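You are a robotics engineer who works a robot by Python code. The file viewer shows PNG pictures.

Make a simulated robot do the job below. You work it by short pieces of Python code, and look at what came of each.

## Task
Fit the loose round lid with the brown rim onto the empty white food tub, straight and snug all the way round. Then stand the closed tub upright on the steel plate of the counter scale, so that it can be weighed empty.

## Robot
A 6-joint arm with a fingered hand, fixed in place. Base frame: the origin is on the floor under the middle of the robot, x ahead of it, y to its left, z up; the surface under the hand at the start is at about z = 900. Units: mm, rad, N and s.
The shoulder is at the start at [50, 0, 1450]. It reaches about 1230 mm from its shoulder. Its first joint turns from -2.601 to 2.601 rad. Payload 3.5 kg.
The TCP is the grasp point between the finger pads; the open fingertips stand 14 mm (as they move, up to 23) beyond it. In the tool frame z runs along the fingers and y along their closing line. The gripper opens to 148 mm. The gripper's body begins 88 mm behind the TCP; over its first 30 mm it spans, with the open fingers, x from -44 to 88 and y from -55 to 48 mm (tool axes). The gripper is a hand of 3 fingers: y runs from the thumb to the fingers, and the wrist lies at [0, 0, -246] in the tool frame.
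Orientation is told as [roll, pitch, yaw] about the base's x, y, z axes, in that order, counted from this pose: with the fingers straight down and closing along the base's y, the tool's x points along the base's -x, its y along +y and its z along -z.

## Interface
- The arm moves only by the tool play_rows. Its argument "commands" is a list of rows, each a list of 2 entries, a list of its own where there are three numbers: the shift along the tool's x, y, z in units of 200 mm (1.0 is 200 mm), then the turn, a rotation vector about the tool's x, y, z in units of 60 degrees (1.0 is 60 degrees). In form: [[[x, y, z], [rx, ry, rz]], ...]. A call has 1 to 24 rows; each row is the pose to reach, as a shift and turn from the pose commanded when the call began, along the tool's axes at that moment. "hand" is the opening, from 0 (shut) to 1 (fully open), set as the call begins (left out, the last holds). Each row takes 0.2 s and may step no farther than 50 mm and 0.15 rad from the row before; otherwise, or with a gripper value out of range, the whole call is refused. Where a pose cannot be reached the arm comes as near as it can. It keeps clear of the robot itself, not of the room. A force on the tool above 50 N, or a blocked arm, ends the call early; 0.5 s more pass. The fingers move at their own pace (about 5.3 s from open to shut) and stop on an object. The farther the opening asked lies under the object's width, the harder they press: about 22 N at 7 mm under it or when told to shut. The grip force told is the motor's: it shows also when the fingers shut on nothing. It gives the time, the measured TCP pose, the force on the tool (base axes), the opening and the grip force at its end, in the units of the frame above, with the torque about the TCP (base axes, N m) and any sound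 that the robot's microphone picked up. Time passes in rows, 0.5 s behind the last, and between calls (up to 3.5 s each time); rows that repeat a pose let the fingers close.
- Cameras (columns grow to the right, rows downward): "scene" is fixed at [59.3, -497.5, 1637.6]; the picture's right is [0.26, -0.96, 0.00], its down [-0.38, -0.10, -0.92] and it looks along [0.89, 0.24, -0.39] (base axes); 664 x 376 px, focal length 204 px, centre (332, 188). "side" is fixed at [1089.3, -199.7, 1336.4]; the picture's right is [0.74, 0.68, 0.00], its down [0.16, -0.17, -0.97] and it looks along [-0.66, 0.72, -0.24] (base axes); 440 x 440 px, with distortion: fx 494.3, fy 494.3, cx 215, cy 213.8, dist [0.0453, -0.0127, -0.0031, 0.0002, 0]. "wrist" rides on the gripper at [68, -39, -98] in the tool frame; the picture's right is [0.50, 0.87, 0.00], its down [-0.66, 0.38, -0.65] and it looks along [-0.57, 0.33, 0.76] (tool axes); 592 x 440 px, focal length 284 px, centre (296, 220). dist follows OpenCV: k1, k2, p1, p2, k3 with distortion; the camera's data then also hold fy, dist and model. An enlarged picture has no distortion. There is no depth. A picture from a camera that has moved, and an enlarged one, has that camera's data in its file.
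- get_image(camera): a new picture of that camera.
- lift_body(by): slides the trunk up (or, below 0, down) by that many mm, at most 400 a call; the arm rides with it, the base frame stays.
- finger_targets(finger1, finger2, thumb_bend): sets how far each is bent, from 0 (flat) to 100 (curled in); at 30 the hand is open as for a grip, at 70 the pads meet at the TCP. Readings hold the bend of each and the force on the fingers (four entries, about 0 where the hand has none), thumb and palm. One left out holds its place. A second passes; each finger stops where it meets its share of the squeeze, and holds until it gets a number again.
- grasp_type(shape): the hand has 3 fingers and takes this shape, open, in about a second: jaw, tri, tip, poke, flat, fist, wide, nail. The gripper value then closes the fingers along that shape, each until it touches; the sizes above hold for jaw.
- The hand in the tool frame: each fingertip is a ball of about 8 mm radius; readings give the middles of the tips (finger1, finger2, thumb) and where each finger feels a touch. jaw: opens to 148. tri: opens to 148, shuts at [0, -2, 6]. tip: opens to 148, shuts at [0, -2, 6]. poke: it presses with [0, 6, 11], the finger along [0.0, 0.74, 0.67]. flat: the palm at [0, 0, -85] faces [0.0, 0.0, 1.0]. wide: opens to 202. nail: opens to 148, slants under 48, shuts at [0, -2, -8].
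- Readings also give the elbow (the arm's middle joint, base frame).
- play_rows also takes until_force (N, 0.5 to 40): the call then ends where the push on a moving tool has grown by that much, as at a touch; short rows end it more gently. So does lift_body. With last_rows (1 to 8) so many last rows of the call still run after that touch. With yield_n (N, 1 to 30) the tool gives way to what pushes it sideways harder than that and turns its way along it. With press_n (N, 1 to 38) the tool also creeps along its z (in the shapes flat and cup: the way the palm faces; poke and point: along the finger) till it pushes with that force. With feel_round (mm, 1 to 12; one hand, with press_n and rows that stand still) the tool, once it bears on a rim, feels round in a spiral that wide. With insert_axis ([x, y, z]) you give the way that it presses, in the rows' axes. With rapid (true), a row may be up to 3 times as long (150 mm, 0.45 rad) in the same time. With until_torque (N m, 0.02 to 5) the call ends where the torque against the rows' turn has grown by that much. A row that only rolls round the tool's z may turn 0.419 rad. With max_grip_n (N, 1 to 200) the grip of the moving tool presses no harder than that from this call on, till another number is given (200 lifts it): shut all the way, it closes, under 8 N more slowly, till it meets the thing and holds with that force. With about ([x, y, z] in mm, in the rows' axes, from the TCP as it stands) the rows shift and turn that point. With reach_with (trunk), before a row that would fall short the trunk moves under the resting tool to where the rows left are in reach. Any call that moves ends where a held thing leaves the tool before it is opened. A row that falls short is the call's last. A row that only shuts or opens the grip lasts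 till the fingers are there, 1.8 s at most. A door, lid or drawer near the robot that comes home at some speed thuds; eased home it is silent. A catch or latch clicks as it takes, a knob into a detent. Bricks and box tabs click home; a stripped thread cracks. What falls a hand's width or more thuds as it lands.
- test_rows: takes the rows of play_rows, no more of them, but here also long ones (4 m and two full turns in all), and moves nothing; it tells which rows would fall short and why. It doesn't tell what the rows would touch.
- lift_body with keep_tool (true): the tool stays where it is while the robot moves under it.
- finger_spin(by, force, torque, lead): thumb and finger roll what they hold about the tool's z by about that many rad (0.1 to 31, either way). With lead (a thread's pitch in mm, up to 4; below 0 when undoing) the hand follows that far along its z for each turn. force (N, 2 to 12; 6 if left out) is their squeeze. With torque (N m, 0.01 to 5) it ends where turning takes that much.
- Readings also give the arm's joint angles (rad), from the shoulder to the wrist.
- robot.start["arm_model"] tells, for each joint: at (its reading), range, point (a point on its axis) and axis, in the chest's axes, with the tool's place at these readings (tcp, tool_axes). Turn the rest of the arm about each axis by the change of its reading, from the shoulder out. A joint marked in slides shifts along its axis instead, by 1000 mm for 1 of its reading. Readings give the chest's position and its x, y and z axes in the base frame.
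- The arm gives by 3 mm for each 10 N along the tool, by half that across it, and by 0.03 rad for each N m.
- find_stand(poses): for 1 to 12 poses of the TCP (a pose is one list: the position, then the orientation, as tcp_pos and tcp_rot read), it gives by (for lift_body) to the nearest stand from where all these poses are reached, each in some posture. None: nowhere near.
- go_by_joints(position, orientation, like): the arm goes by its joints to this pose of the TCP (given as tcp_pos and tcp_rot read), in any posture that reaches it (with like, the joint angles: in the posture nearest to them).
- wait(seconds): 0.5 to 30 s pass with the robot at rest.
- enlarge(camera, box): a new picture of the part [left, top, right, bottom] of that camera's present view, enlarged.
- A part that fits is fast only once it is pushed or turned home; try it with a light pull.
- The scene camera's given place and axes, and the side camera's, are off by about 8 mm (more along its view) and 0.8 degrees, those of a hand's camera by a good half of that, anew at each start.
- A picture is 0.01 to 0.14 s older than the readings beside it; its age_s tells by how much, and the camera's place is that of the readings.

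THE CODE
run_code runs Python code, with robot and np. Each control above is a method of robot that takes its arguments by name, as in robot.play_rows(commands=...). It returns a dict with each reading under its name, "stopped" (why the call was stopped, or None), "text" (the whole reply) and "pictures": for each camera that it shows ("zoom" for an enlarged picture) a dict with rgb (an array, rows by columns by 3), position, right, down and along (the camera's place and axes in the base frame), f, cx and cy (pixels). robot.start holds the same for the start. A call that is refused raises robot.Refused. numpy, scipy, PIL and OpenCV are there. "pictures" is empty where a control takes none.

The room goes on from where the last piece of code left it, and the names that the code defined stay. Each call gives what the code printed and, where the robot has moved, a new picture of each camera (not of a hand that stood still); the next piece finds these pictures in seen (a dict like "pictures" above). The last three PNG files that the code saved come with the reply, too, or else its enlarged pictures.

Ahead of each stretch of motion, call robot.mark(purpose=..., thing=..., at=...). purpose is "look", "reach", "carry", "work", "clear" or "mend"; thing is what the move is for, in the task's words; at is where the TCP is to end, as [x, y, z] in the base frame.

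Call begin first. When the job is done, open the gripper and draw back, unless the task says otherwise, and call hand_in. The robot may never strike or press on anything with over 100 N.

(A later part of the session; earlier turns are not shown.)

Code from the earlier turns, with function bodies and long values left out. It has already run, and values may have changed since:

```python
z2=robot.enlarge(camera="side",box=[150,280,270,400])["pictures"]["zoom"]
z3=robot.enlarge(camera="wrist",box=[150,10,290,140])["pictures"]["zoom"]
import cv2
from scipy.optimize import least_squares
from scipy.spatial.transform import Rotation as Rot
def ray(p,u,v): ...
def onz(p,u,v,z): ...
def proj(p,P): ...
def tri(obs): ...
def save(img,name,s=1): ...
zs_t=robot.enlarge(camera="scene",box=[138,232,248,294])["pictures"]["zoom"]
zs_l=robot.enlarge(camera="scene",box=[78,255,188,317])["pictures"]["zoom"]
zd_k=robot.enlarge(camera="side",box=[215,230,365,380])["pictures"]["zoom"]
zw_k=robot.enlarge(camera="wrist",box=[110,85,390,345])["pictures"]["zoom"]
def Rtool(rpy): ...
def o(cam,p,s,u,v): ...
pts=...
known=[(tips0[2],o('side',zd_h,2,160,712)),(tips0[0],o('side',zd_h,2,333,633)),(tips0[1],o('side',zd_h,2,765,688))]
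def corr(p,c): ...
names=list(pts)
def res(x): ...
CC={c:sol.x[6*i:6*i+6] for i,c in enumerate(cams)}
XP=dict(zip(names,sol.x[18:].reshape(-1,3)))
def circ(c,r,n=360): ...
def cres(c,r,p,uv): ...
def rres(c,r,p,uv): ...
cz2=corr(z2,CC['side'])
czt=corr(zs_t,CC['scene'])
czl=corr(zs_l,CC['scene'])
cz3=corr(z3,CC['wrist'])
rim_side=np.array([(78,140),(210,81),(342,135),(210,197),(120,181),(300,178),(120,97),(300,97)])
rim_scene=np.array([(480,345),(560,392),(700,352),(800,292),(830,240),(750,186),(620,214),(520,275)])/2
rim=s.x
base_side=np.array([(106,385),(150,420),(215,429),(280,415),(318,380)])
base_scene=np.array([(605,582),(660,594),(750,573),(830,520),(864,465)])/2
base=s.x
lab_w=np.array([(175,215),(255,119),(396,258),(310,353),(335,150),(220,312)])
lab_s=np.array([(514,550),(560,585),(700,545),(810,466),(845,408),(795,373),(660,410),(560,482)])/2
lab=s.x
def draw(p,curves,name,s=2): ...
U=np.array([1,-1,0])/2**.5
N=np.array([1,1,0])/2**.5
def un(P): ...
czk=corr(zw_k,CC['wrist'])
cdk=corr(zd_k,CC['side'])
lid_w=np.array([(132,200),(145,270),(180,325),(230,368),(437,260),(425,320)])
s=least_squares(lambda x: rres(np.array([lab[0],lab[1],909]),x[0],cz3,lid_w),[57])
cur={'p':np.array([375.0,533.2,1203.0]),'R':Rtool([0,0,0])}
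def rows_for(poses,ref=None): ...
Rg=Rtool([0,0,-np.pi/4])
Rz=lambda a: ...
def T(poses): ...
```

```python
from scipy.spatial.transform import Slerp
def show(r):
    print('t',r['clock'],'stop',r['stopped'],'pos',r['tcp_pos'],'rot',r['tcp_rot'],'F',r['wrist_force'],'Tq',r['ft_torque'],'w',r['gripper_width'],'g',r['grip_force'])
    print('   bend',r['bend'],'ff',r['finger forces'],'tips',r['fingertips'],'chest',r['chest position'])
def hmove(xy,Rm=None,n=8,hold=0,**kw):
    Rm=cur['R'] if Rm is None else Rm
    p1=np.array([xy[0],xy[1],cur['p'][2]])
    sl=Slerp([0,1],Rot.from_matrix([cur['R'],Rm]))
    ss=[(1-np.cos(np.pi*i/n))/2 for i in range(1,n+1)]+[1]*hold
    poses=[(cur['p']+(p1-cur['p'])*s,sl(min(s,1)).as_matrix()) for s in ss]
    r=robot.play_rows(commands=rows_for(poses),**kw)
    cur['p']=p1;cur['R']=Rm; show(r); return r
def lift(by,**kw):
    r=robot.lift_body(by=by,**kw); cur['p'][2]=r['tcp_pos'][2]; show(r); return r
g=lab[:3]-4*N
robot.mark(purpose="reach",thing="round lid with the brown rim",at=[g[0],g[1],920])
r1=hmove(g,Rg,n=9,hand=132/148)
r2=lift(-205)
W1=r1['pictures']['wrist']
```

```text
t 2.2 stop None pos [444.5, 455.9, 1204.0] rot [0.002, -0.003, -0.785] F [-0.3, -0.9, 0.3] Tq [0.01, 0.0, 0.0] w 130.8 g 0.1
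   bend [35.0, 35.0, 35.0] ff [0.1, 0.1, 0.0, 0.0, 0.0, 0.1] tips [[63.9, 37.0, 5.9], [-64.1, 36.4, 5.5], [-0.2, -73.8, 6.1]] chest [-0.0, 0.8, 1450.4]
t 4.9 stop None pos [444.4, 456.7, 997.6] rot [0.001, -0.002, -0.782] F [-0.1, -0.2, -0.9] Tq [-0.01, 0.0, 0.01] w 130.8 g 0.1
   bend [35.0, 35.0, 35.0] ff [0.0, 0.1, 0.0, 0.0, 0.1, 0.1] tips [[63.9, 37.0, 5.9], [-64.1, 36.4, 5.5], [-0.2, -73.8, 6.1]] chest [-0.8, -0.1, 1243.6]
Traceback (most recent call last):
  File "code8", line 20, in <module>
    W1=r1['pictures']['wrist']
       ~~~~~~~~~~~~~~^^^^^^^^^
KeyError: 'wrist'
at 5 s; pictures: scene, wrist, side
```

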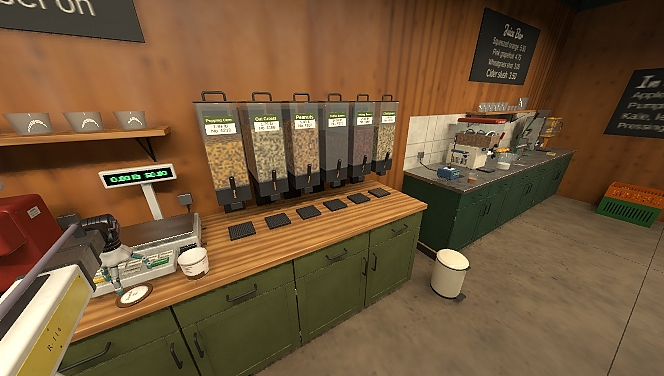

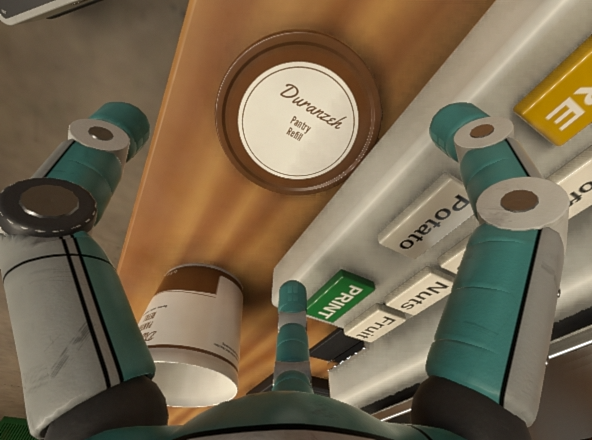

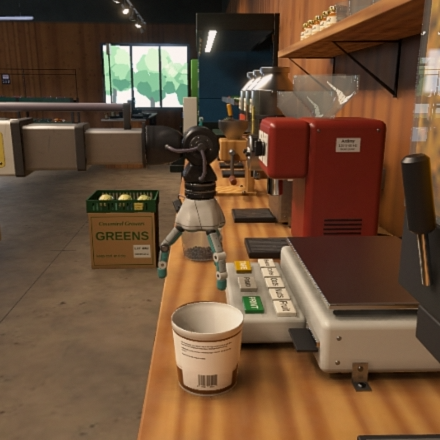

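```python
W2=seen['wrist']; st2=r2
print({a:b for a,b in W2.items() if a!='rgb'})
zw2=robot.enlarge(camera="wrist",box=[180,20,420,200])["pictures"]["zoom"]
zw2t=robot.enlarge(camera="wrist",box=[120,220,400,428])["pictures"]["zoom"]
zd2=robot.enlarge(camera="side",box=[145,215,255,325])["pictures"]["zoom"]
draw(zw2,[circ(lab[:3],lab[3],90),circ([lab[0],lab[1],910],57.5,90),circ([lab[0],lab[1],900],57.5,90)],'a.png')
draw(zw2t,[circ(rim[:3],rim[3],90),circ(base[:3],base[3],90),np.array([XP[k] for k in ('gFL','gFR','gBL','gBR')])],'b.png')
def tipsW(r): return np.array([np.array(r['tcp_pos'])+Rtool(r['tcp_rot'])@np.array(t) for t in r['fingertips']])
draw(corr(zd2,CC['side']),[tipsW(r2)],'c.png')
```

```text
{'position': array([ 369. ,  476.6, 1094.6]), 'right': array([0.25, 0.97, 0.  ]), 'down': array([ 0.73, -0.19,  0.66]), 'along': array([ 0.64, -0.17, -0.75]), 'f': 283.6, 'cx': 296.0, 'cy': 220.0, 'age_s': 0.041}
at 5 s; pictures: a.png, b.png, c.png
```

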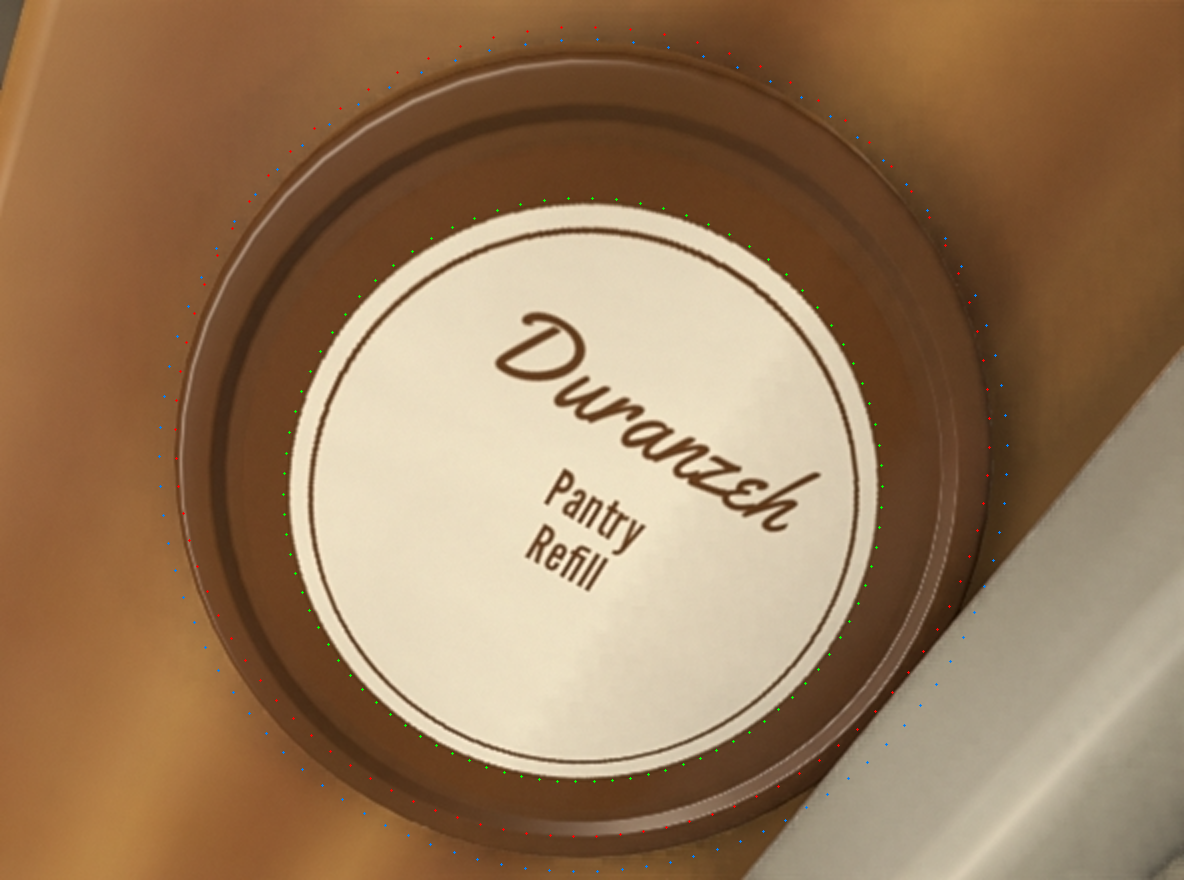

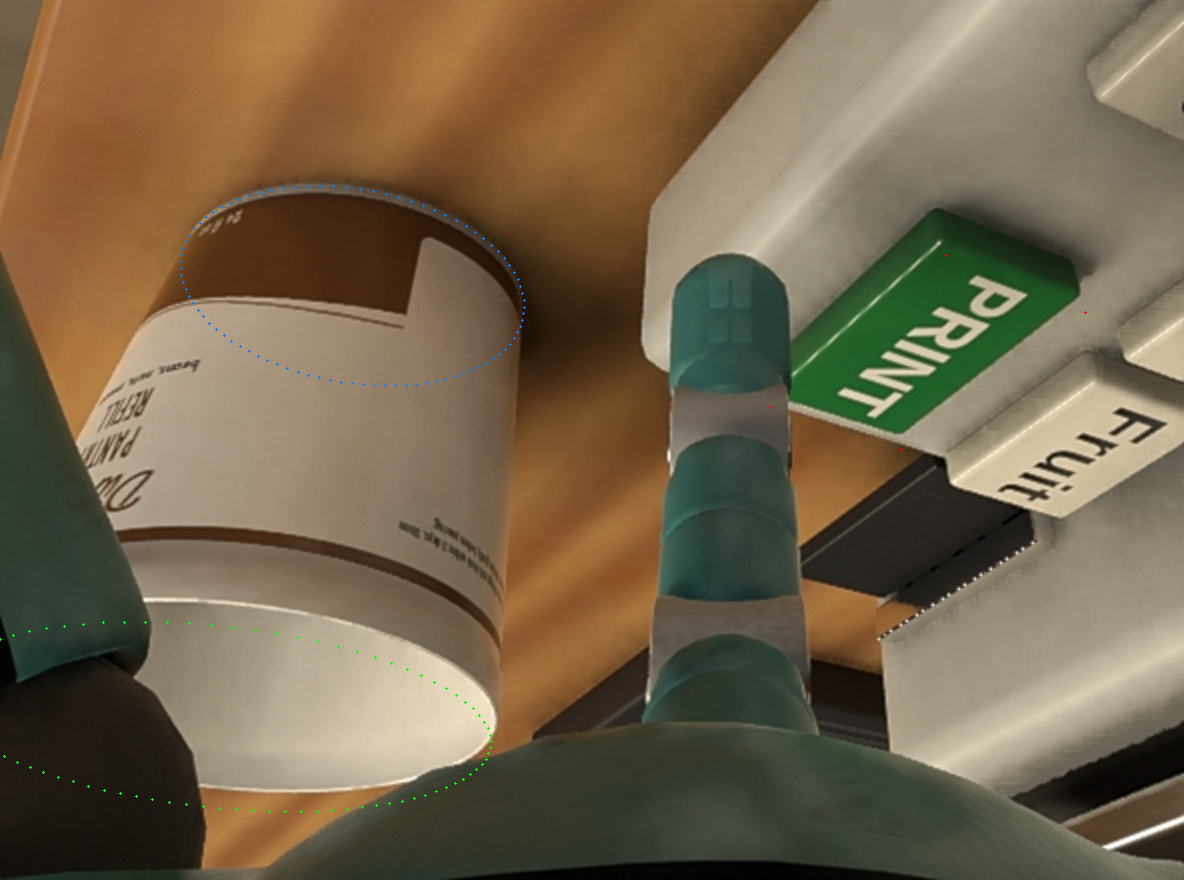

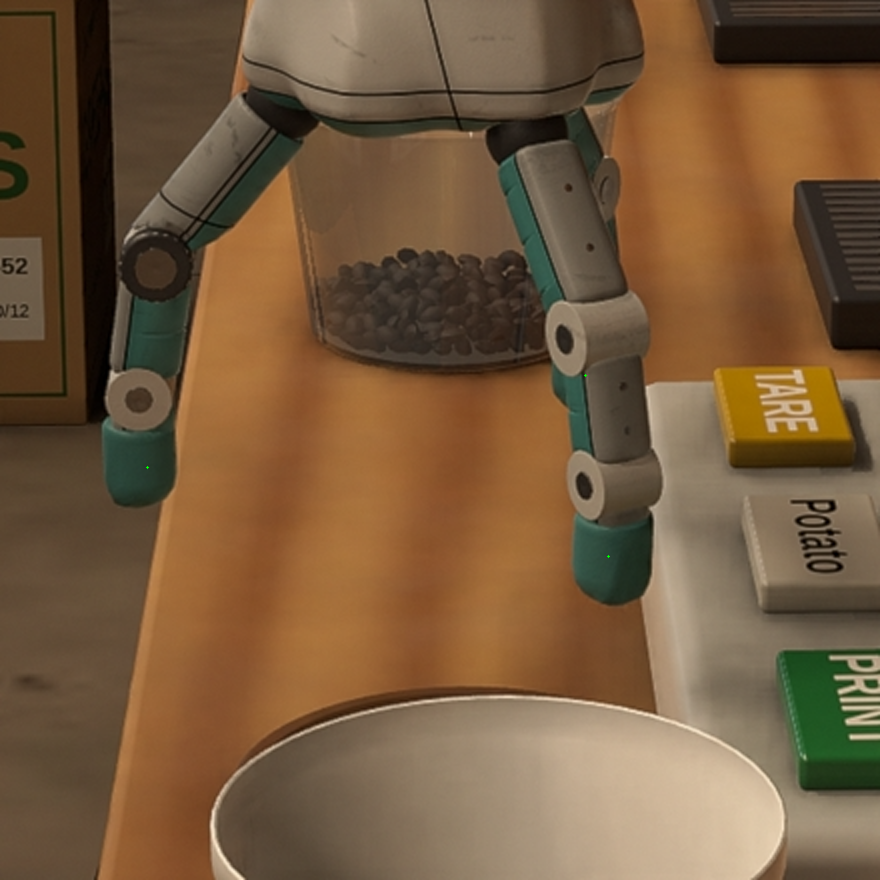

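```python
def corrW(p,c,e=None):
    q=dict(p); B=np.c_[p['right'],p['down'],p['along']]
    q['position']=p['position']+B@c[:3]; B2=B@Rot.from_rotvec(c[3:]).as_matrix()
    q['right'],q['down'],q['along']=B2.T
    return corr(q,e) if e is not None else q
def label_pts(p,n=24):
    g=cv2.cvtColor(np.ascontiguousarray(p['rgb']).astype(np.uint8),cv2.COLOR_RGB2GRAY)
    m=(g>135).astype(np.uint8); cs,_=cv2.findContours(m,cv2.RETR_EXTERNAL,cv2.CHAIN_APPROX_NONE)
    c0=(p['rgb'].shape[1]/2,p['rgb'].shape[0]/2)
    cs=[c for c in cs if cv2.pointPolygonTest(c,c0,False)>0]
    c=max(cs,key=cv2.contourArea)[:,0,:].astype(np.float32)
    (x,y),(a,b),th=cv2.fitEllipse(c); t=np.linspace(0,2*np.pi,n,endpoint=False); th=np.radians(th)
    a=a/2+.5;b=b/2+.5
    return np.c_[x+.5+a*np.cos(t)*np.cos(th)-b*np.sin(t)*np.sin(th),y+.5+a*np.cos(t)*np.sin(th)+b*np.sin(t)*np.cos(th)]
P2={k:[(('w0' if c=='wrist' else c),p,u,v) for c,p,u,v in v_] for k,v_ in pts.items() if k!='lid'}
P2['gFL'].append(o('w1',zw2t,2,941,238)); P2['gBL'].append(o('w1',zw2t,2,1079,290)); P2['gBR'].append(o('w1',zw2t,2,901,433))
known2=list(known)+[(tipsW(r2)[2],o('side',zd2,2,140,473)),(tipsW(r2)[1],o('side',zd2,2,612,569)),(tipsW(r2)[1],o('w1',zw2t,2,731,309))]
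circles={
 'lab':[('w0',z3,label_pts(z3,8)),('w1',zw2,label_pts(zw2,8)),('scene',zs_l,label_pts(robot.enlarge(camera="scene",box=[78,255,188,317])["pictures"]["zoom"],8) if False else lab_s)],
 'rim':[('side',z2,np.array([(156,285),(420,161),(684,272),(420,395),(240,362),(600,358),(240,199),(600,197)])/2),('scene',zs_t,rim_scene),('w1',zw2t,np.array([(152,598),(250,601),(350,620),(440,658),(497,718),(440,770),(320,792),(210,787)])/2)],
 'base':[('side',z2,np.array([(212,755),(300,833),(420,853),(560,828),(637,750)])/2),('scene',zs_t,base_scene),('w1',zw2t,np.array([(215,207),(310,183),(420,200),(495,250)])/2)],
}
def bundle(P2,known2,circles,wposes,c0):
    names=list(P2); cn=list(circles)
    def unpack(x):
        C={'scene':x[:6],'side':x[6:12],'wrist':x[12:18]}; i=18
        E={w:x[i+6*k:i+6*k+6] for k,w in enumerate(wposes)}; i+=6*len(wposes)
        Ci={n:x[i+4*k:i+4*k+4] for k,n in enumerate(cn)}; i+=4*len(cn)
        return C,E,Ci,dict(zip(names,x[i:].reshape(-1,3)))
    def res(x):
        C,E,Ci,X=unpack(x); r=[]; cache={}
        def cam(c,p):
            if id(p) not in cache: cache[id(p)]=corr(p,C[c]) if c in C else corrW(p,C['wrist'],E[c])
            return cache[id(p)]
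        sg=lambda c:0.001 if c in C else 0.002
        for n in names:
            for c,p,u,v in P2[n]: r+=list((proj(cam(c,p),X[n])[0]-[u,v])/p['f']/sg(c))
        for P,(c,p,u,v) in known2: r+=list((proj(cam(c,p),P)[0]-[u,v])/p['f']*np.linalg.norm(P-p['position'])/1.0)
        for n in cn:
            for c,p,uv in circles[n]:
                q=cam(c,p); ci=Ci[n]
                for u,v in uv:
                    f=lambda u,v:np.linalg.norm(onz(q,u,v,ci[2])[:2]-ci[:2])-ci[3]
                    f0=f(u,v); gr=np.hypot(f(u+.5,v)-f0,f(u,v+.5)-f0)*2
                    r.append(f0/gr/p['f']/sg(c))
        r+=list((Ci['rim'][:2]-Ci['base'][:2])/0.3)
        for c in C:
            k=1 if c!='wrist' else .55
            r+=list(C[c][:3]/(6*k))+list(C[c][3:]/(0.01*k))
        for w in E: r+=list(E[w][:3]/0.6)+list(E[w][3:]/0.002)
        return np.array(r)
    x0=np.r_[CC['scene'],CC['side'],np.zeros(6+6*len(wposes)),np.concatenate([c0[n] for n in cn]),np.concatenate([XP[n] for n in names])]
    sol=least_squares(res,x0,x_scale='jac',loss='soft_l1',max_nfev=30)
    cov=np.linalg.inv(sol.jac.T@sol.jac)
    return unpack(sol.x),sol,unpack(np.sqrt(np.diag(cov)))
(C,E,Ci,X),sol,sd=bundle(P2,known2,circles,['w0','w1'],{'lab':lab,'rim':rim,'base':base})
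for c in C: print(c,C[c][:3],np.degrees(C[c][3:]))
print(E); print(Ci); print(sd[2]); print({k:X[k] for k in('pFL','pFR','pBL','pBR','gFL')}); print(sol.cost,sol.fun)
q=corrW(zw2,C['wrist'],E['w1'])
print('keypad',un(onz(q,1184/2,345/2,915)),un(onz(q,742/2,878/2,915)),'tips',[un(t) for t in tipsW(r2)])
for z in (906,908,910): print(z,rres(np.r_[Ci['lab'][:2],z],0,q,np.array([(176,460),(590,46),(990,450),(580,857),(290,745),(310,150)])/2))
```

```text
scene [ 4.03  6.87 -2.87] [ 0.51 -0.3  -0.56]
side [-3.04  5.2  -0.96] [ 0.04 -0.13  0.31]
wrist [ 0.32  0.46 -7.83] [0.15 0.37 0.08]
{'w0': array([-0.18,  0.11,  0.17,  0.  ,  0.  ,  0.  ]), 'w1': array([-0.  , -0.18, -0.08,  0.  ,  0.  , -0.  ])}
{'lab': array([444.45, 460.28, 908.13,  41.84]), 'rim': array([ 607.65,  304.47, 1006.39,   54.58]), 'base': array([607.69, 304.52, 901.09,  45.89])}
{'lab': array([1.04, 0.89, 1.16, 0.25]), 'rim': array([1.2 , 1.22, 0.9 , 0.36]), 'base': array([1.19, 1.23, 1.25, 0.67])}
{'pFL': array([ 478.58,  696.29, 1022.37]), 'pFR': array([ 737.08,  437.34, 1022.28]), 'pBL': array([ 650.5 ,  868.25, 1023.52]), 'pBR': array([ 910.5 ,  612.42, 1020.98]), 'gFL': array([539.52, 469.7 , 967.59])}
22.415734953234384 [ 0.35  0.08 -0.13 -0.24  0.32 -0.04 -0.1  -0.19 -0.06  0.14 -0.   -0.05
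  0.01 -0.05  0.02  0.19 -0.    0.16  0.25 -0.15  0.38 -0.29  0.19 -0.53
 -1.74  0.05  0.35  0.91 -1.31  0.33 -0.46 -0.24 -0.19  0.78 -0.24  0.23
  0.42 -0.03 -0.65 -0.03  0.54  0.14 -0.11  0.3   0.42 -0.11 -0.52 -0.17
  0.15 -0.01 -0.59  0.38  0.78  0.17 -0.7   0.02 -0.39 -0.3   0.37 -0.05
 -0.01  0.43 -0.52 -0.36  0.19  0.18 -0.45  0.27  1.05 -0.04 -0.08  0.46
  0.36  0.22 -0.63 -0.15 -0.48 -0.11  1.52  0.41 -0.41 -1.11 -0.08 -0.27
  0.22  0.18 -0.   -0.13 -0.15 -0.18 -0.12  0.09 -0.08 -0.08 -0.05 -0.05
 -0.04  0.03  0.08  0.01  1.05  0.52 -0.9  -0.9   0.75 -0.1  -0.31 -1.42
  0.11  0.29 -0.42 -0.03 -0.63 -1.43 -1.2  -1.33  0.11  0.72 -1.62  0.97
  1.18  0.34  0.5   0.43 -0.4   0.7   0.71 -0.79  0.16 -0.41  0.39 -0.03
 -0.46  0.13 -0.02  0.96  0.61  0.78  0.01  0.18 -0.32 -0.87  0.17 -0.33
  0.15 -1.09 -0.12 -0.16  0.67  1.14 -0.48  0.89 -0.53 -0.97 -0.51  0.87
 -0.16  0.07 -0.22  0.55  0.1   0.14 -2.37  0.47  1.17  0.24 -0.3   0.19
  0.29  0.3   0.02  0.19 -0.   -0.31 -0.13  0.08  0.29 -0.07]
keypad [-73.24 691.78 915.  ] [ 24.59 691.74 915.  ] tips [array([-72.71, 673.96, 991.61]), array([ 55.29, 673.8 , 992.26]), array([ -8.23, 563.38, 991.43])]
906 [np.float64(57.89964555545494), np.float64(57.950502230683895), np.float64(57.89672647762044), np.float64(59.26242098832482), np.float64(59.87243271263212), np.float64(58.09375352954052)]
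908 [np.float64(57.479379195948), np.float64(58.196003734729565), np.float64(57.43118221270177), np.float64(57.81291840407441), np.float64(58.77070405021877), np.float64(58.20223641012393)]
910 [np.float64(57.07111379193508), np.float64(58.44153021271294), np.float64(56.97790244386009), np.float64(56.36343779958908), np.float64(57.6772313367906), np.float64(58.314374937963)]
at 5 s; pictures: none, as the robot has not moved
```

```python
robot.mark(purpose="reach",thing="round lid with the brown rim",at=[444.4,456.7,915])
r3=lift(-82.5,until_force=3)
print(r3['text'])
```

```text
t 10.6 stop None pos [444.8, 454.7, 916.0] rot [0.001, -0.002, -0.782] F [-0.8, 0.0, -0.1] Tq [-0.04, 0.0, -0.04] w 130.8 g 0.0
   bend [35.0, 35.0, 35.0] ff [0.1, 0.1, 0.0, 0.0, 0.0, 0.0] tips [[63.9, 37.0, 5.9], [-64.1, 36.4, 5.5], [-0.2, -73.8, 6.1]] chest [-1.1, 0.5, 1161.4]
clock: 10.6
tcp_pos: [444.8, 454.7, 916.0]
tcp_rot: [0.001, -0.002, -0.782]
wrist_force: [-0.8, 0.0, -0.1]
ft_torque: [-0.04, 0.0, -0.04]
gripper_width: 130.8
grip_force: 0.0
shape: jaw
bend: [35.0, 35.0, 35.0]
finger forces: [0.1, 0.1, 0.0, 0.0, 0.0, 0.0]
fingertips: [[63.9, 37.0, 5.9], [-64.1, 36.4, 5.5], [-0.2, -73.8, 6.1]]
joint angles: [-0.859, 0.0, 0.08, 0.08, -0.003, -1.569, 0.07]
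elbow: [377.5, 380.1, 1161.3]
trunk travel left (down, up): [-677.0, 293.0]
chest position: [-1.1, 0.5, 1161.4]
chest axes: [[1.0, 0.0, 0.0], [0.0, 1.0, -0.0002], [0.0, 0.0002, 1.0]]
at 11 s; pictures: scene, wrist, side
```

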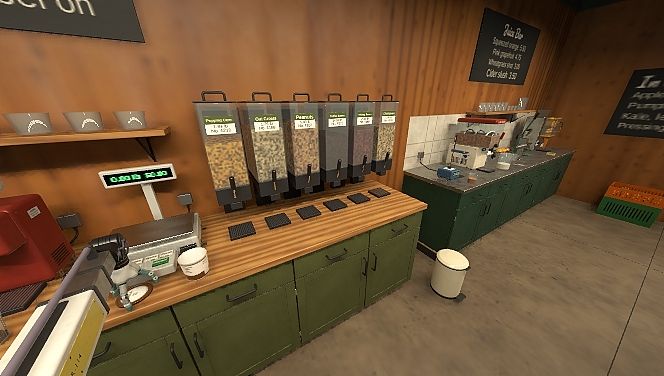

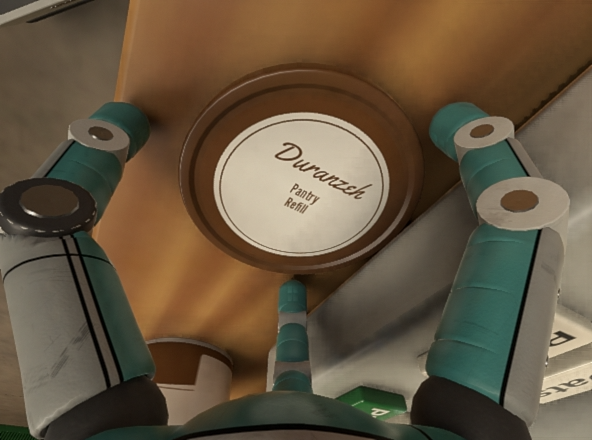

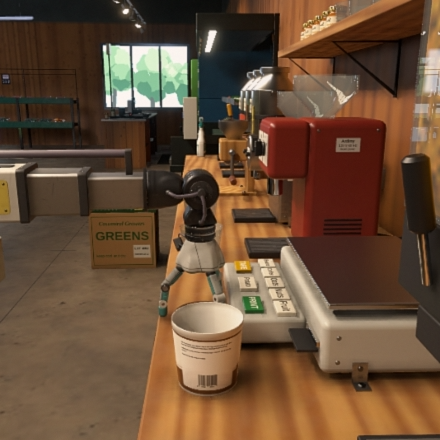

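```python
zw3=robot.enlarge(camera="wrist",box=[140,50,470,295])["pictures"]["zoom"]
zw3b=robot.enlarge(camera="wrist",box=[235,235,355,325])["pictures"]["zoom"]
zd3=robot.enlarge(camera="side",box=[150,250,235,335])["pictures"]["zoom"]
zs3=robot.enlarge(camera="scene",box=[80,255,190,317])["pictures"]["zoom"]
save(zw3b['rgb'],'a.png',2)
draw(corr(zd3,C['side']),[tipsW(r3),tipsW(r3)-[0,0,8]],'b.png')
draw(corr(zs3,C['scene']),[tipsW(r3),tipsW(r3)-[0,0,8]],'c.png')
```

```text
at 11 s; pictures: a.png, b.png, c.png
```

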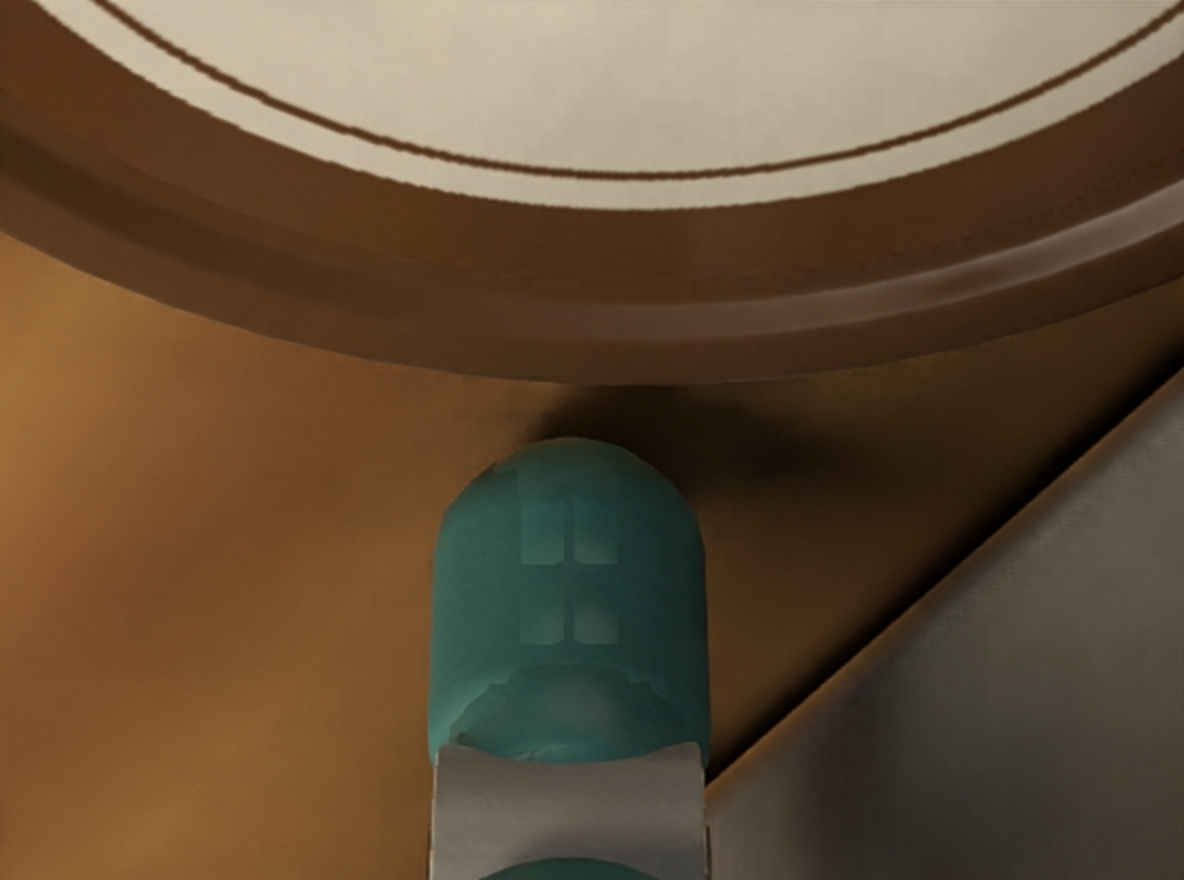

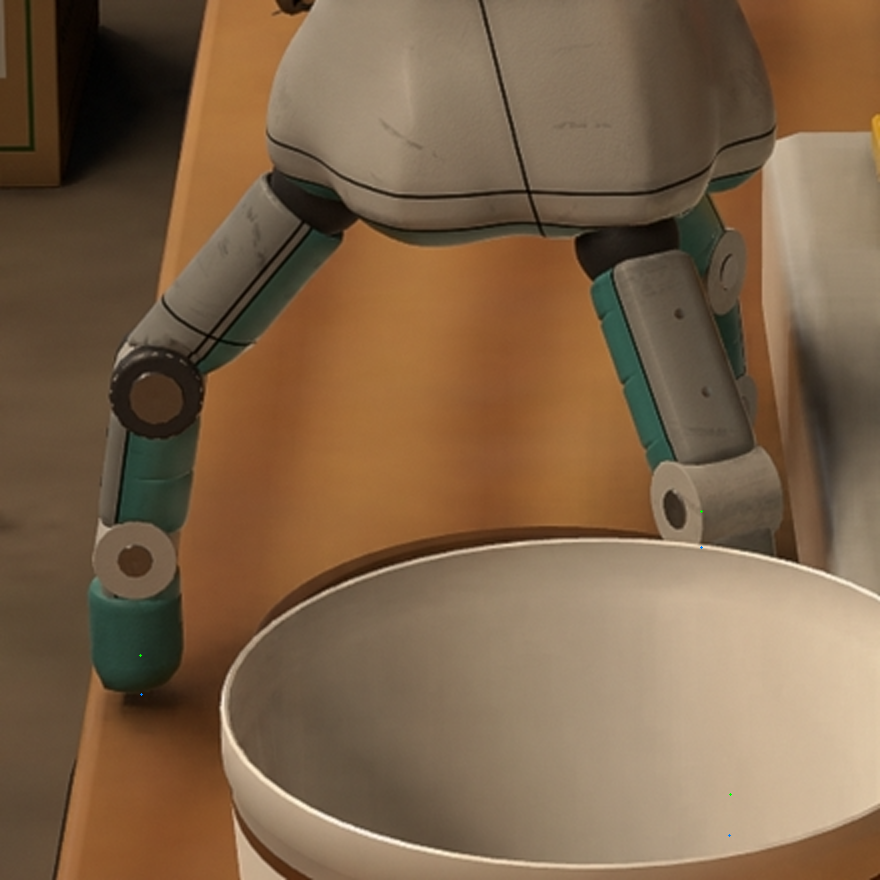

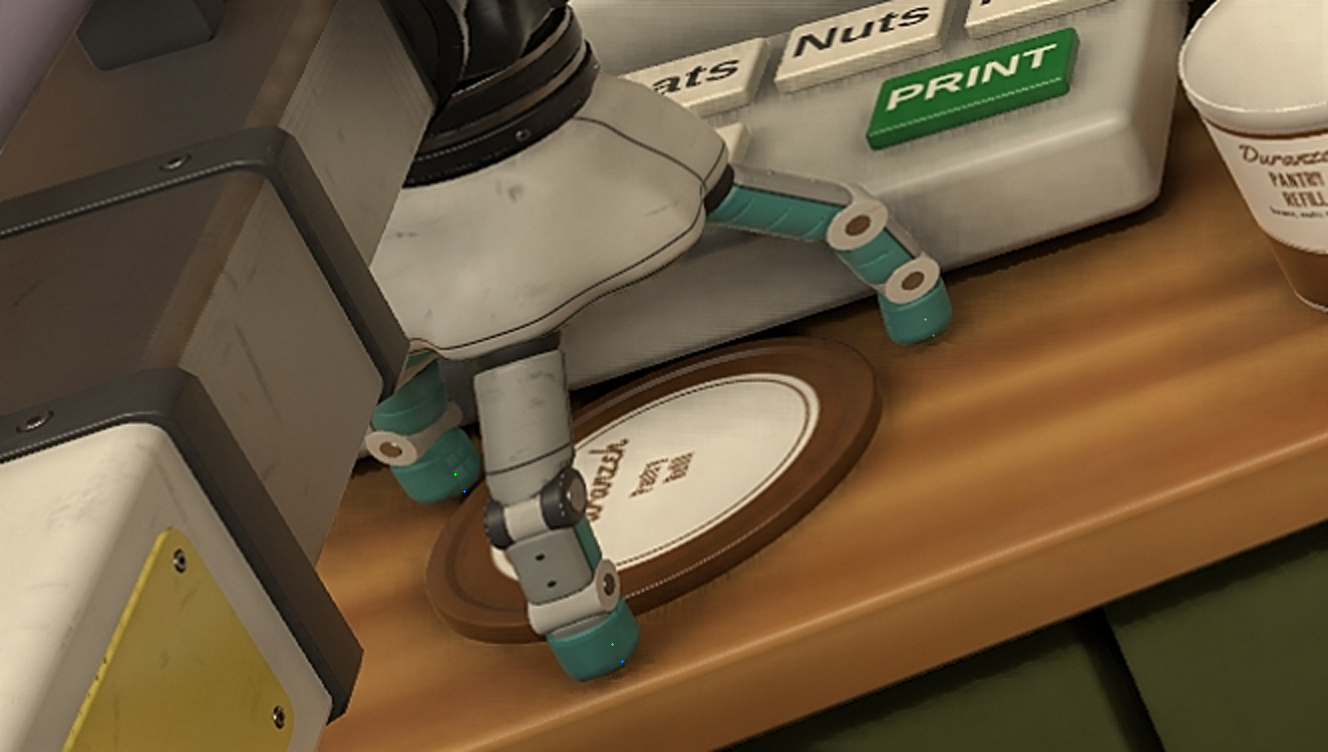

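```python
robot.mark(purpose="reach",thing="round lid with the brown rim",at=[444.8,455,913.5])
r4=lift(-2.5,until_force=2)
print(r4['text'])
```

```text
t 11.3 stop None pos [444.5, 455.0, 913.3] rot [0.001, -0.002, -0.782] F [0.1, -0.8, 0.3] Tq [0.04, -0.02, 0.02] w 130.8 g 0.1
   bend [35.0, 35.0, 35.0] ff [0.0, 0.0, 0.1, 0.0, 0.0, 0.1] tips [[63.9, 37.0, 5.9], [-64.1, 36.4, 5.5], [-0.2, -73.8, 6.1]] chest [-0.5, 0.3, 1160.0]
clock: 11.3
tcp_pos: [444.5, 455.0, 913.3]
tcp_rot: [0.001, -0.002, -0.782]
wrist_force: [0.1, -0.8, 0.3]
ft_torque: [0.04, -0.02, 0.02]
gripper_width: 130.8
grip_force: 0.1
shape: jaw
bend: [35.0, 35.0, 35.0]
finger forces: [0.0, 0.0, 0.1, 0.0, 0.0, 0.1]
fingertips: [[63.9, 37.0, 5.9], [-64.1, 36.4, 5.5], [-0.2, -73.8, 6.1]]
joint angles: [-0.859, 0.0, 0.08, 0.08, -0.003, -1.569, 0.07]
elbow: [377.2, 375.7, 1161.0]
trunk travel left (down, up): [-675.0, 295.0]
chest position: [-0.5, 0.3, 1160.0]
chest axes: [[1.0, 0.0, 0.0], [0.0, 1.0, -0.0002], [0.0, 0.0002, 1.0]]
at 11 s; pictures: scene, wrist, side
```

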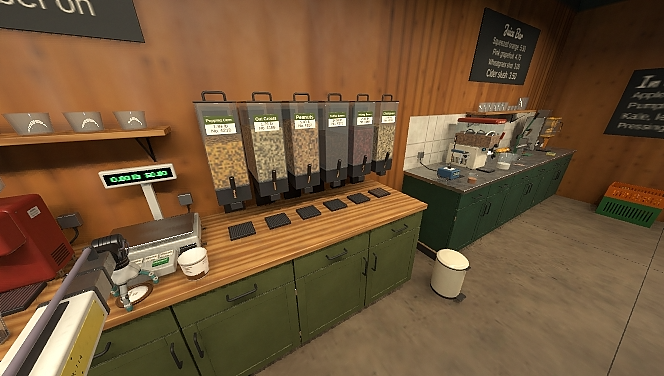

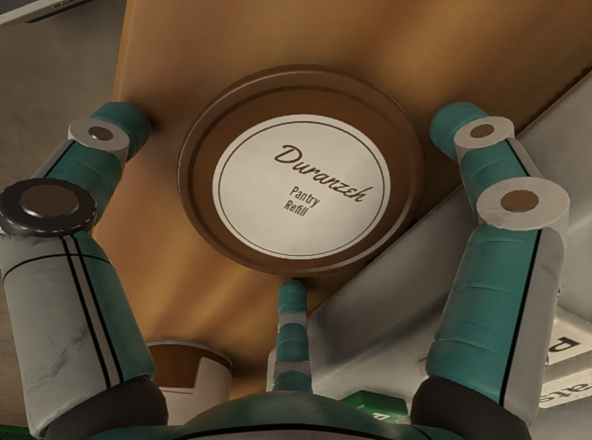

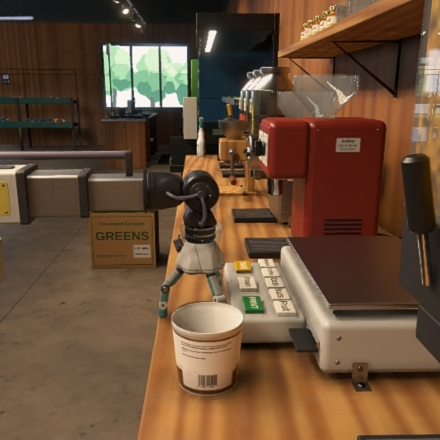

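```python
zd4=robot.enlarge(camera="side",box=[135,275,205,345])["pictures"]["zoom"]
zw4=robot.enlarge(camera="wrist",box=[140,50,470,295])["pictures"]["zoom"]
save(zd4['rgb'],'a.png',2)
def label_pts(p,n=24,thr=105):
    g=np.ascontiguousarray(p['rgb']).astype(np.uint8)[:,:,2]
    m=(g>thr-25).astype(np.uint8); cs,_=cv2.findContours(m,cv2.RETR_EXTERNAL,cv2.CHAIN_APPROX_NONE)
    c0=(p['rgb'].shape[1]/2,p['rgb'].shape[0]/2)
    cs=[c for c in cs if cv2.pointPolygonTest(c,c0,False)>0]
    c=max(cs,key=cv2.contourArea)[:,0,:].astype(np.float32)
    (x,y),(a,b),th=cv2.fitEllipse(c); t=np.linspace(0,2*np.pi,n,endpoint=False); th=np.radians(th)
    a=a/2+.5;b=b/2+.5
    return np.c_[x+.5+a*np.cos(t)*np.cos(th)-b*np.sin(t)*np.sin(th),y+.5+a*np.cos(t)*np.sin(th)+b*np.sin(t)*np.cos(th)]
def lidpose(z,rad=41.84,guess=None):
    q=corrW(z,C['wrist']); uv=label_pts(z)
    def f(x):
        n=np.array([x[3],x[4],1]);n/=np.linalg.norm(n); out=[]
        for u,v in uv:
            o_,d=ray(q,u,v); P=o_+d*((x[:3]-o_)@n)/(d@n); out.append(np.linalg.norm(P-x[:3])-rad)
        return out
    g=onz(q,*uv.mean(0),q['position'][2]-110)
    s=least_squares(f,np.r_[g,0,0]); return s.x[:3],np.degrees(s.x[3:]),np.abs(s.fun).max()
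for z in (z3,zw2,zw3,zw4): print(lidpose(z))
save(zw4['rgb'],'b.png',2)
```

```text
(array([444.45, 459.88, 908.81]), array([-0.16,  0.33]), np.float64(4.39825953435502e-12))
(array([444.42, 460.52, 908.67]), array([ 0.08, -0.04]), np.float64(5.684341886080802e-14))
(array([444.99, 459.84, 908.23]), array([0.09, 0.17]), np.float64(1.3642420526593924e-12))
(array([445.08, 459.7 , 908.38]), array([0.11, 0.18]), np.float64(9.308109838457312e-13))
at 11 s; pictures: a.png, b.png
```

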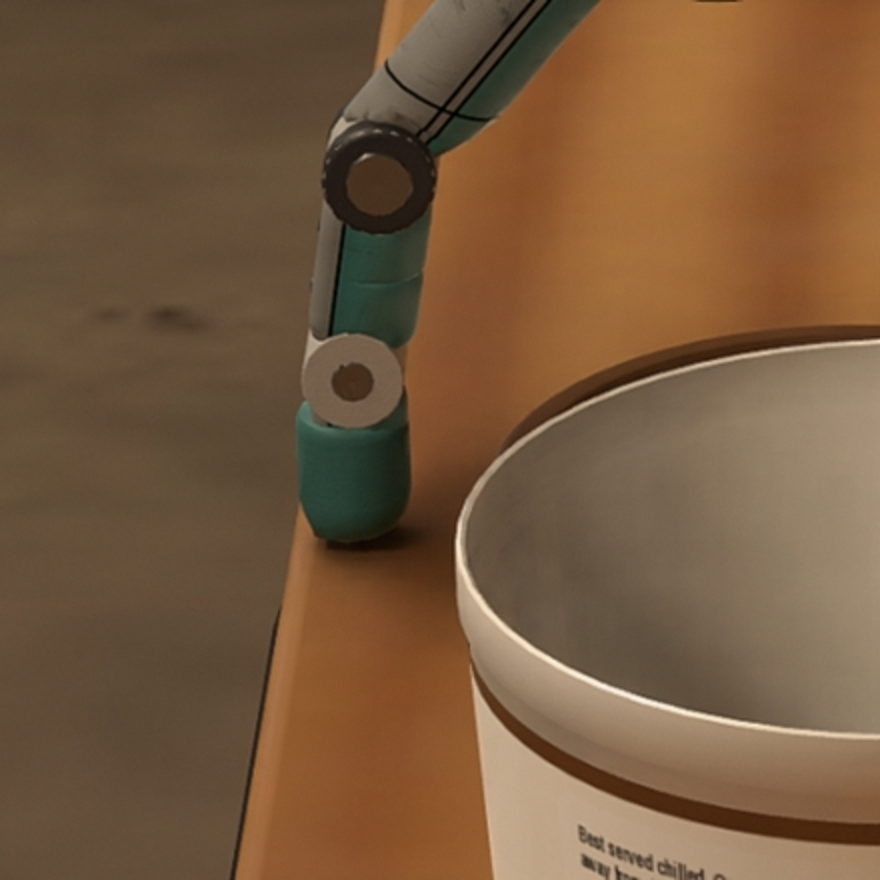

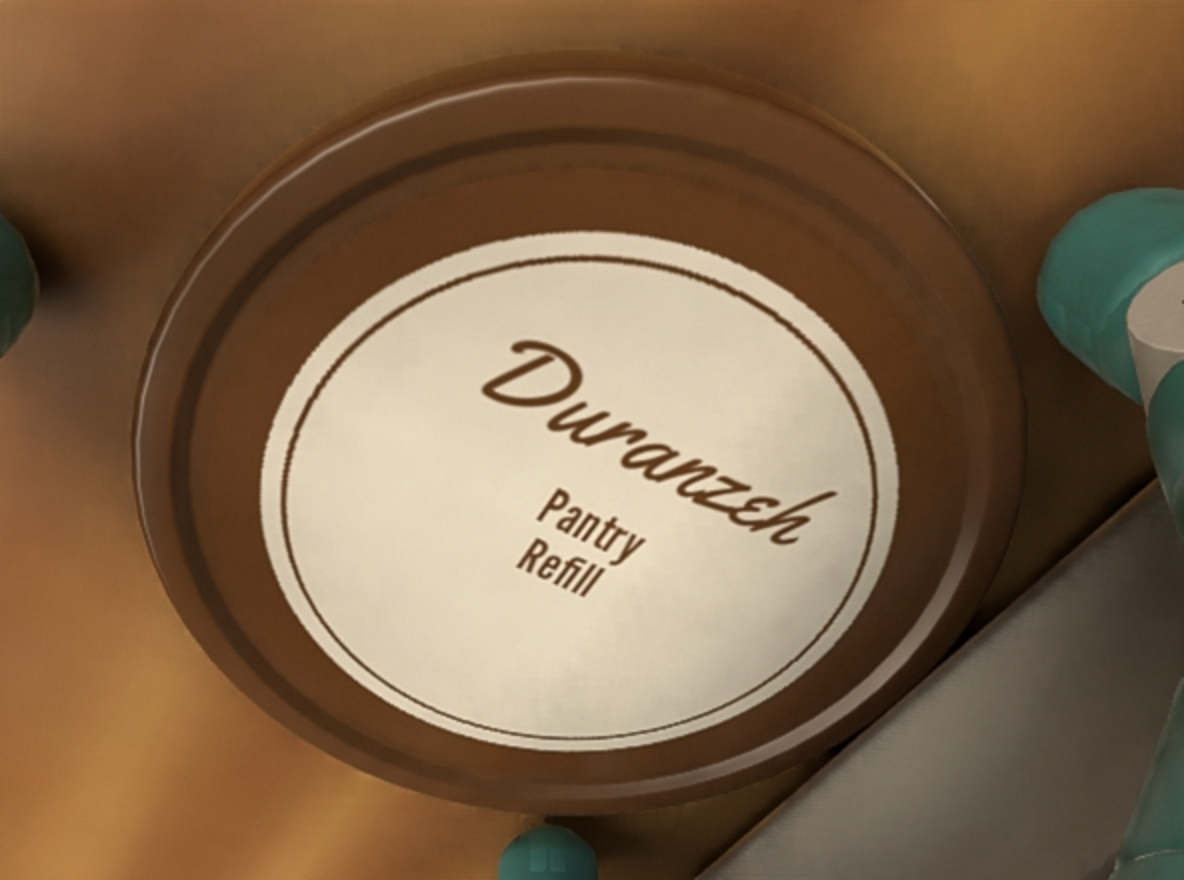

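```python
robot.mark(purpose="reach",thing="round lid with the brown rim",at=[444.5,455,913.5])
r5=robot.play_rows(commands=[[[0,0,0],[0,0,0]]]*2,hand=0.70,max_grip_n=12); print(r5['text'])
zw5=robot.enlarge(camera="wrist",box=[140,50,470,295])["pictures"]["zoom"]
print(lidpose(zw5)); save(zw5['rgb'],'a.png',2)
```

```text
clock: 12.7
tcp_pos: [444.1, 454.3, 914.2]
tcp_rot: [0.008, -0.003, -0.782]
wrist_force: [0.2, 0.3, 10.2]
mean force: [0.26, 0.45, 4.12]
ft_torque: [0.11, -0.08, -0.01]
gripper_width: 112.6
grip_force: 12.1
shape: jaw
bend: [40.0, 40.0, 40.0]
finger forces: [13.6, 12.5, 0.1, 0.0, 10.5, 0.0]
fingertips: [[56.3, 31.4, 6.3], [-54.5, 31.0, 6.2], [-0.6, -64.3, 6.4]]
touch: [[54.5, 29.8, 9.0], [-53.9, 30.0, 9.1], [1.4, -59.4, 6.8]]
joint angles: [-0.857, 0.0, 0.08, 0.08, -0.003, -1.564, 0.068]
elbow: [377.6, 378.4, 1161.0]
joints allow a turn about the tool's z of: [2.793, -2.967]
trunk travel left (down, up): [-675.0, 295.0]
chest position: [-0.9, -0.2, 1160.2]
chest axes: [[1.0, 0.0, 0.0004], [0.0, 1.0, 0.0003], [-0.0004, -0.0003, 1.0]]
(array([443.24, 456.58, 907.47]), array([ 0.03, -0.05]), np.float64(9.237055564881302e-13))
at 13 s; pictures: scene, wrist, side, a.png
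```

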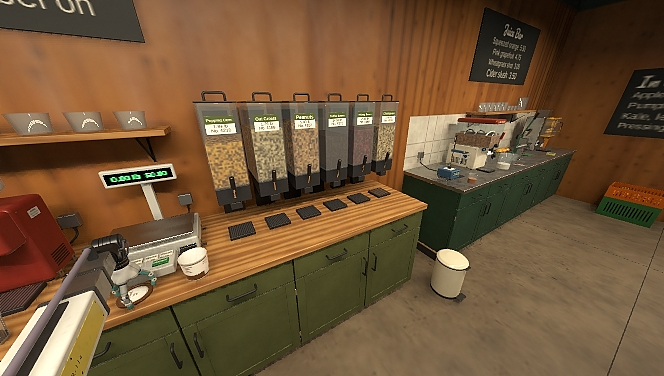

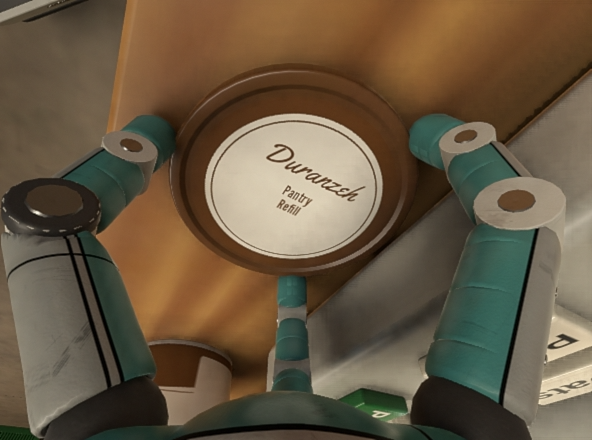

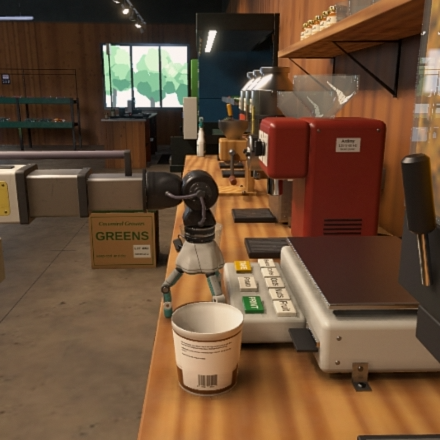

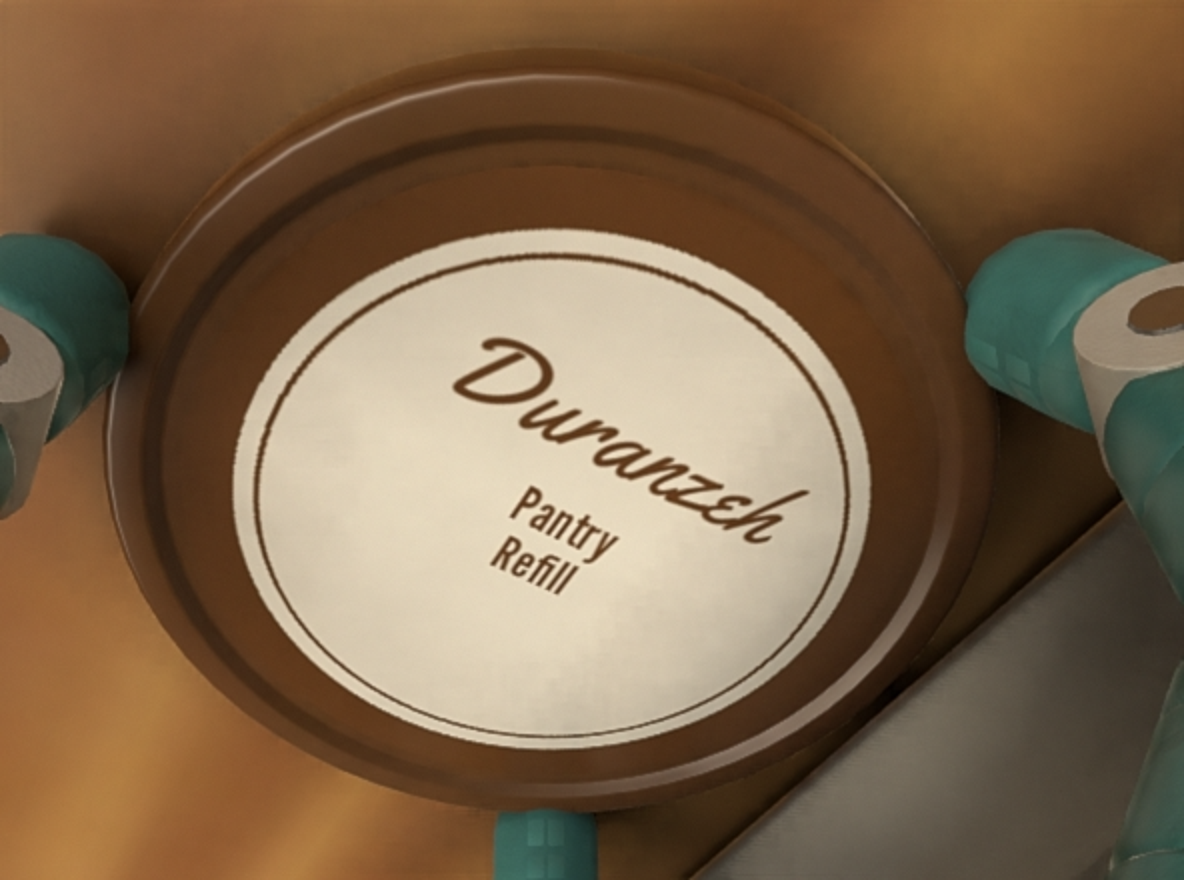

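```python
tub=Ci['rim'].copy()
robot.mark(purpose="carry",thing="round lid with the brown rim",at=[tub[0],tub[1],1014])
r6=lift(3)
if r6['stopped'] is None and r6['gripper_width']>109:
    r7=hmove(cur['p']-13*N,n=3)
    z=robot.enlarge(camera="wrist",box=[140,50,470,295])["pictures"]["zoom"]; lp=lidpose(z); print(lp,un(lp[0]))
    if r7['stopped'] is None and r7['gripper_width']>109 and un(lp[0])[1]<628:
        r8=lift(128)
        zw8=robot.enlarge(camera="wrist",box=[140,50,470,295])["pictures"]["zoom"]; print(lidpose(zw8))
```

```text
t 13.4 stop None pos [445.3, 454.6, 917.1] rot [0.002, -0.002, -0.782] F [-0.8, -0.3, -0.5] Tq [-0.01, 0.04, 0.0] w 112.0 g 12.1
   bend [40.0, 40.0, 40.0] ff [10.8, 10.2, 0.0, 0.0, 10.3, 0.0] tips [[56.3, 31.4, 6.3], [-55.0, 29.8, 7.1], [-0.6, -64.3, 6.4]] chest [-0.3, 0.8, 1162.4]
t 14.6 stop None pos [435.1, 445.7, 916.5] rot [0.002, -0.002, -0.782] F [0.1, 0.2, 0.2] Tq [-0.02, 0.02, 0.03] w 112.0 g 11.5
   bend [40.0, 40.0, 40.0] ff [11.1, 10.0, 0.0, 0.0, 10.5, 0.1] tips [[56.3, 31.4, 6.3], [-55.0, 29.8, 7.1], [-0.6, -64.3, 6.4]] chest [-0.4, 0.7, 1162.4]
(array([434.59, 447.24, 911.79]), array([0.05, 0.19]), np.float64(1.0231815394945443e-12)) [ -8.94 623.55 911.79]
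t 16.4 stop None pos [436.5, 445.1, 1046.7] rot [0.002, -0.002, -0.782] F [0.2, 0.3, 1.0] Tq [-0.02, 0.02, 0.01] w 110.9 g 11.9
   bend [40.0, 41.0, 40.0] ff [11.5, 10.6, 0.1, 0.0, 10.9, 0.0] tips [[56.3, 31.5, 5.8], [-53.5, 31.4, 5.5], [-0.6, -64.3, 6.4]] chest [1.6, 0.2, 1292.3]
(array([ 433.71,  446.63, 1040.09]), array([-0.19,  0.1 ]), np.float64(6.750155989720952e-13))
at 16 s; pictures: scene, wrist, side, 056_zoom.png, 058_zoom.png
```

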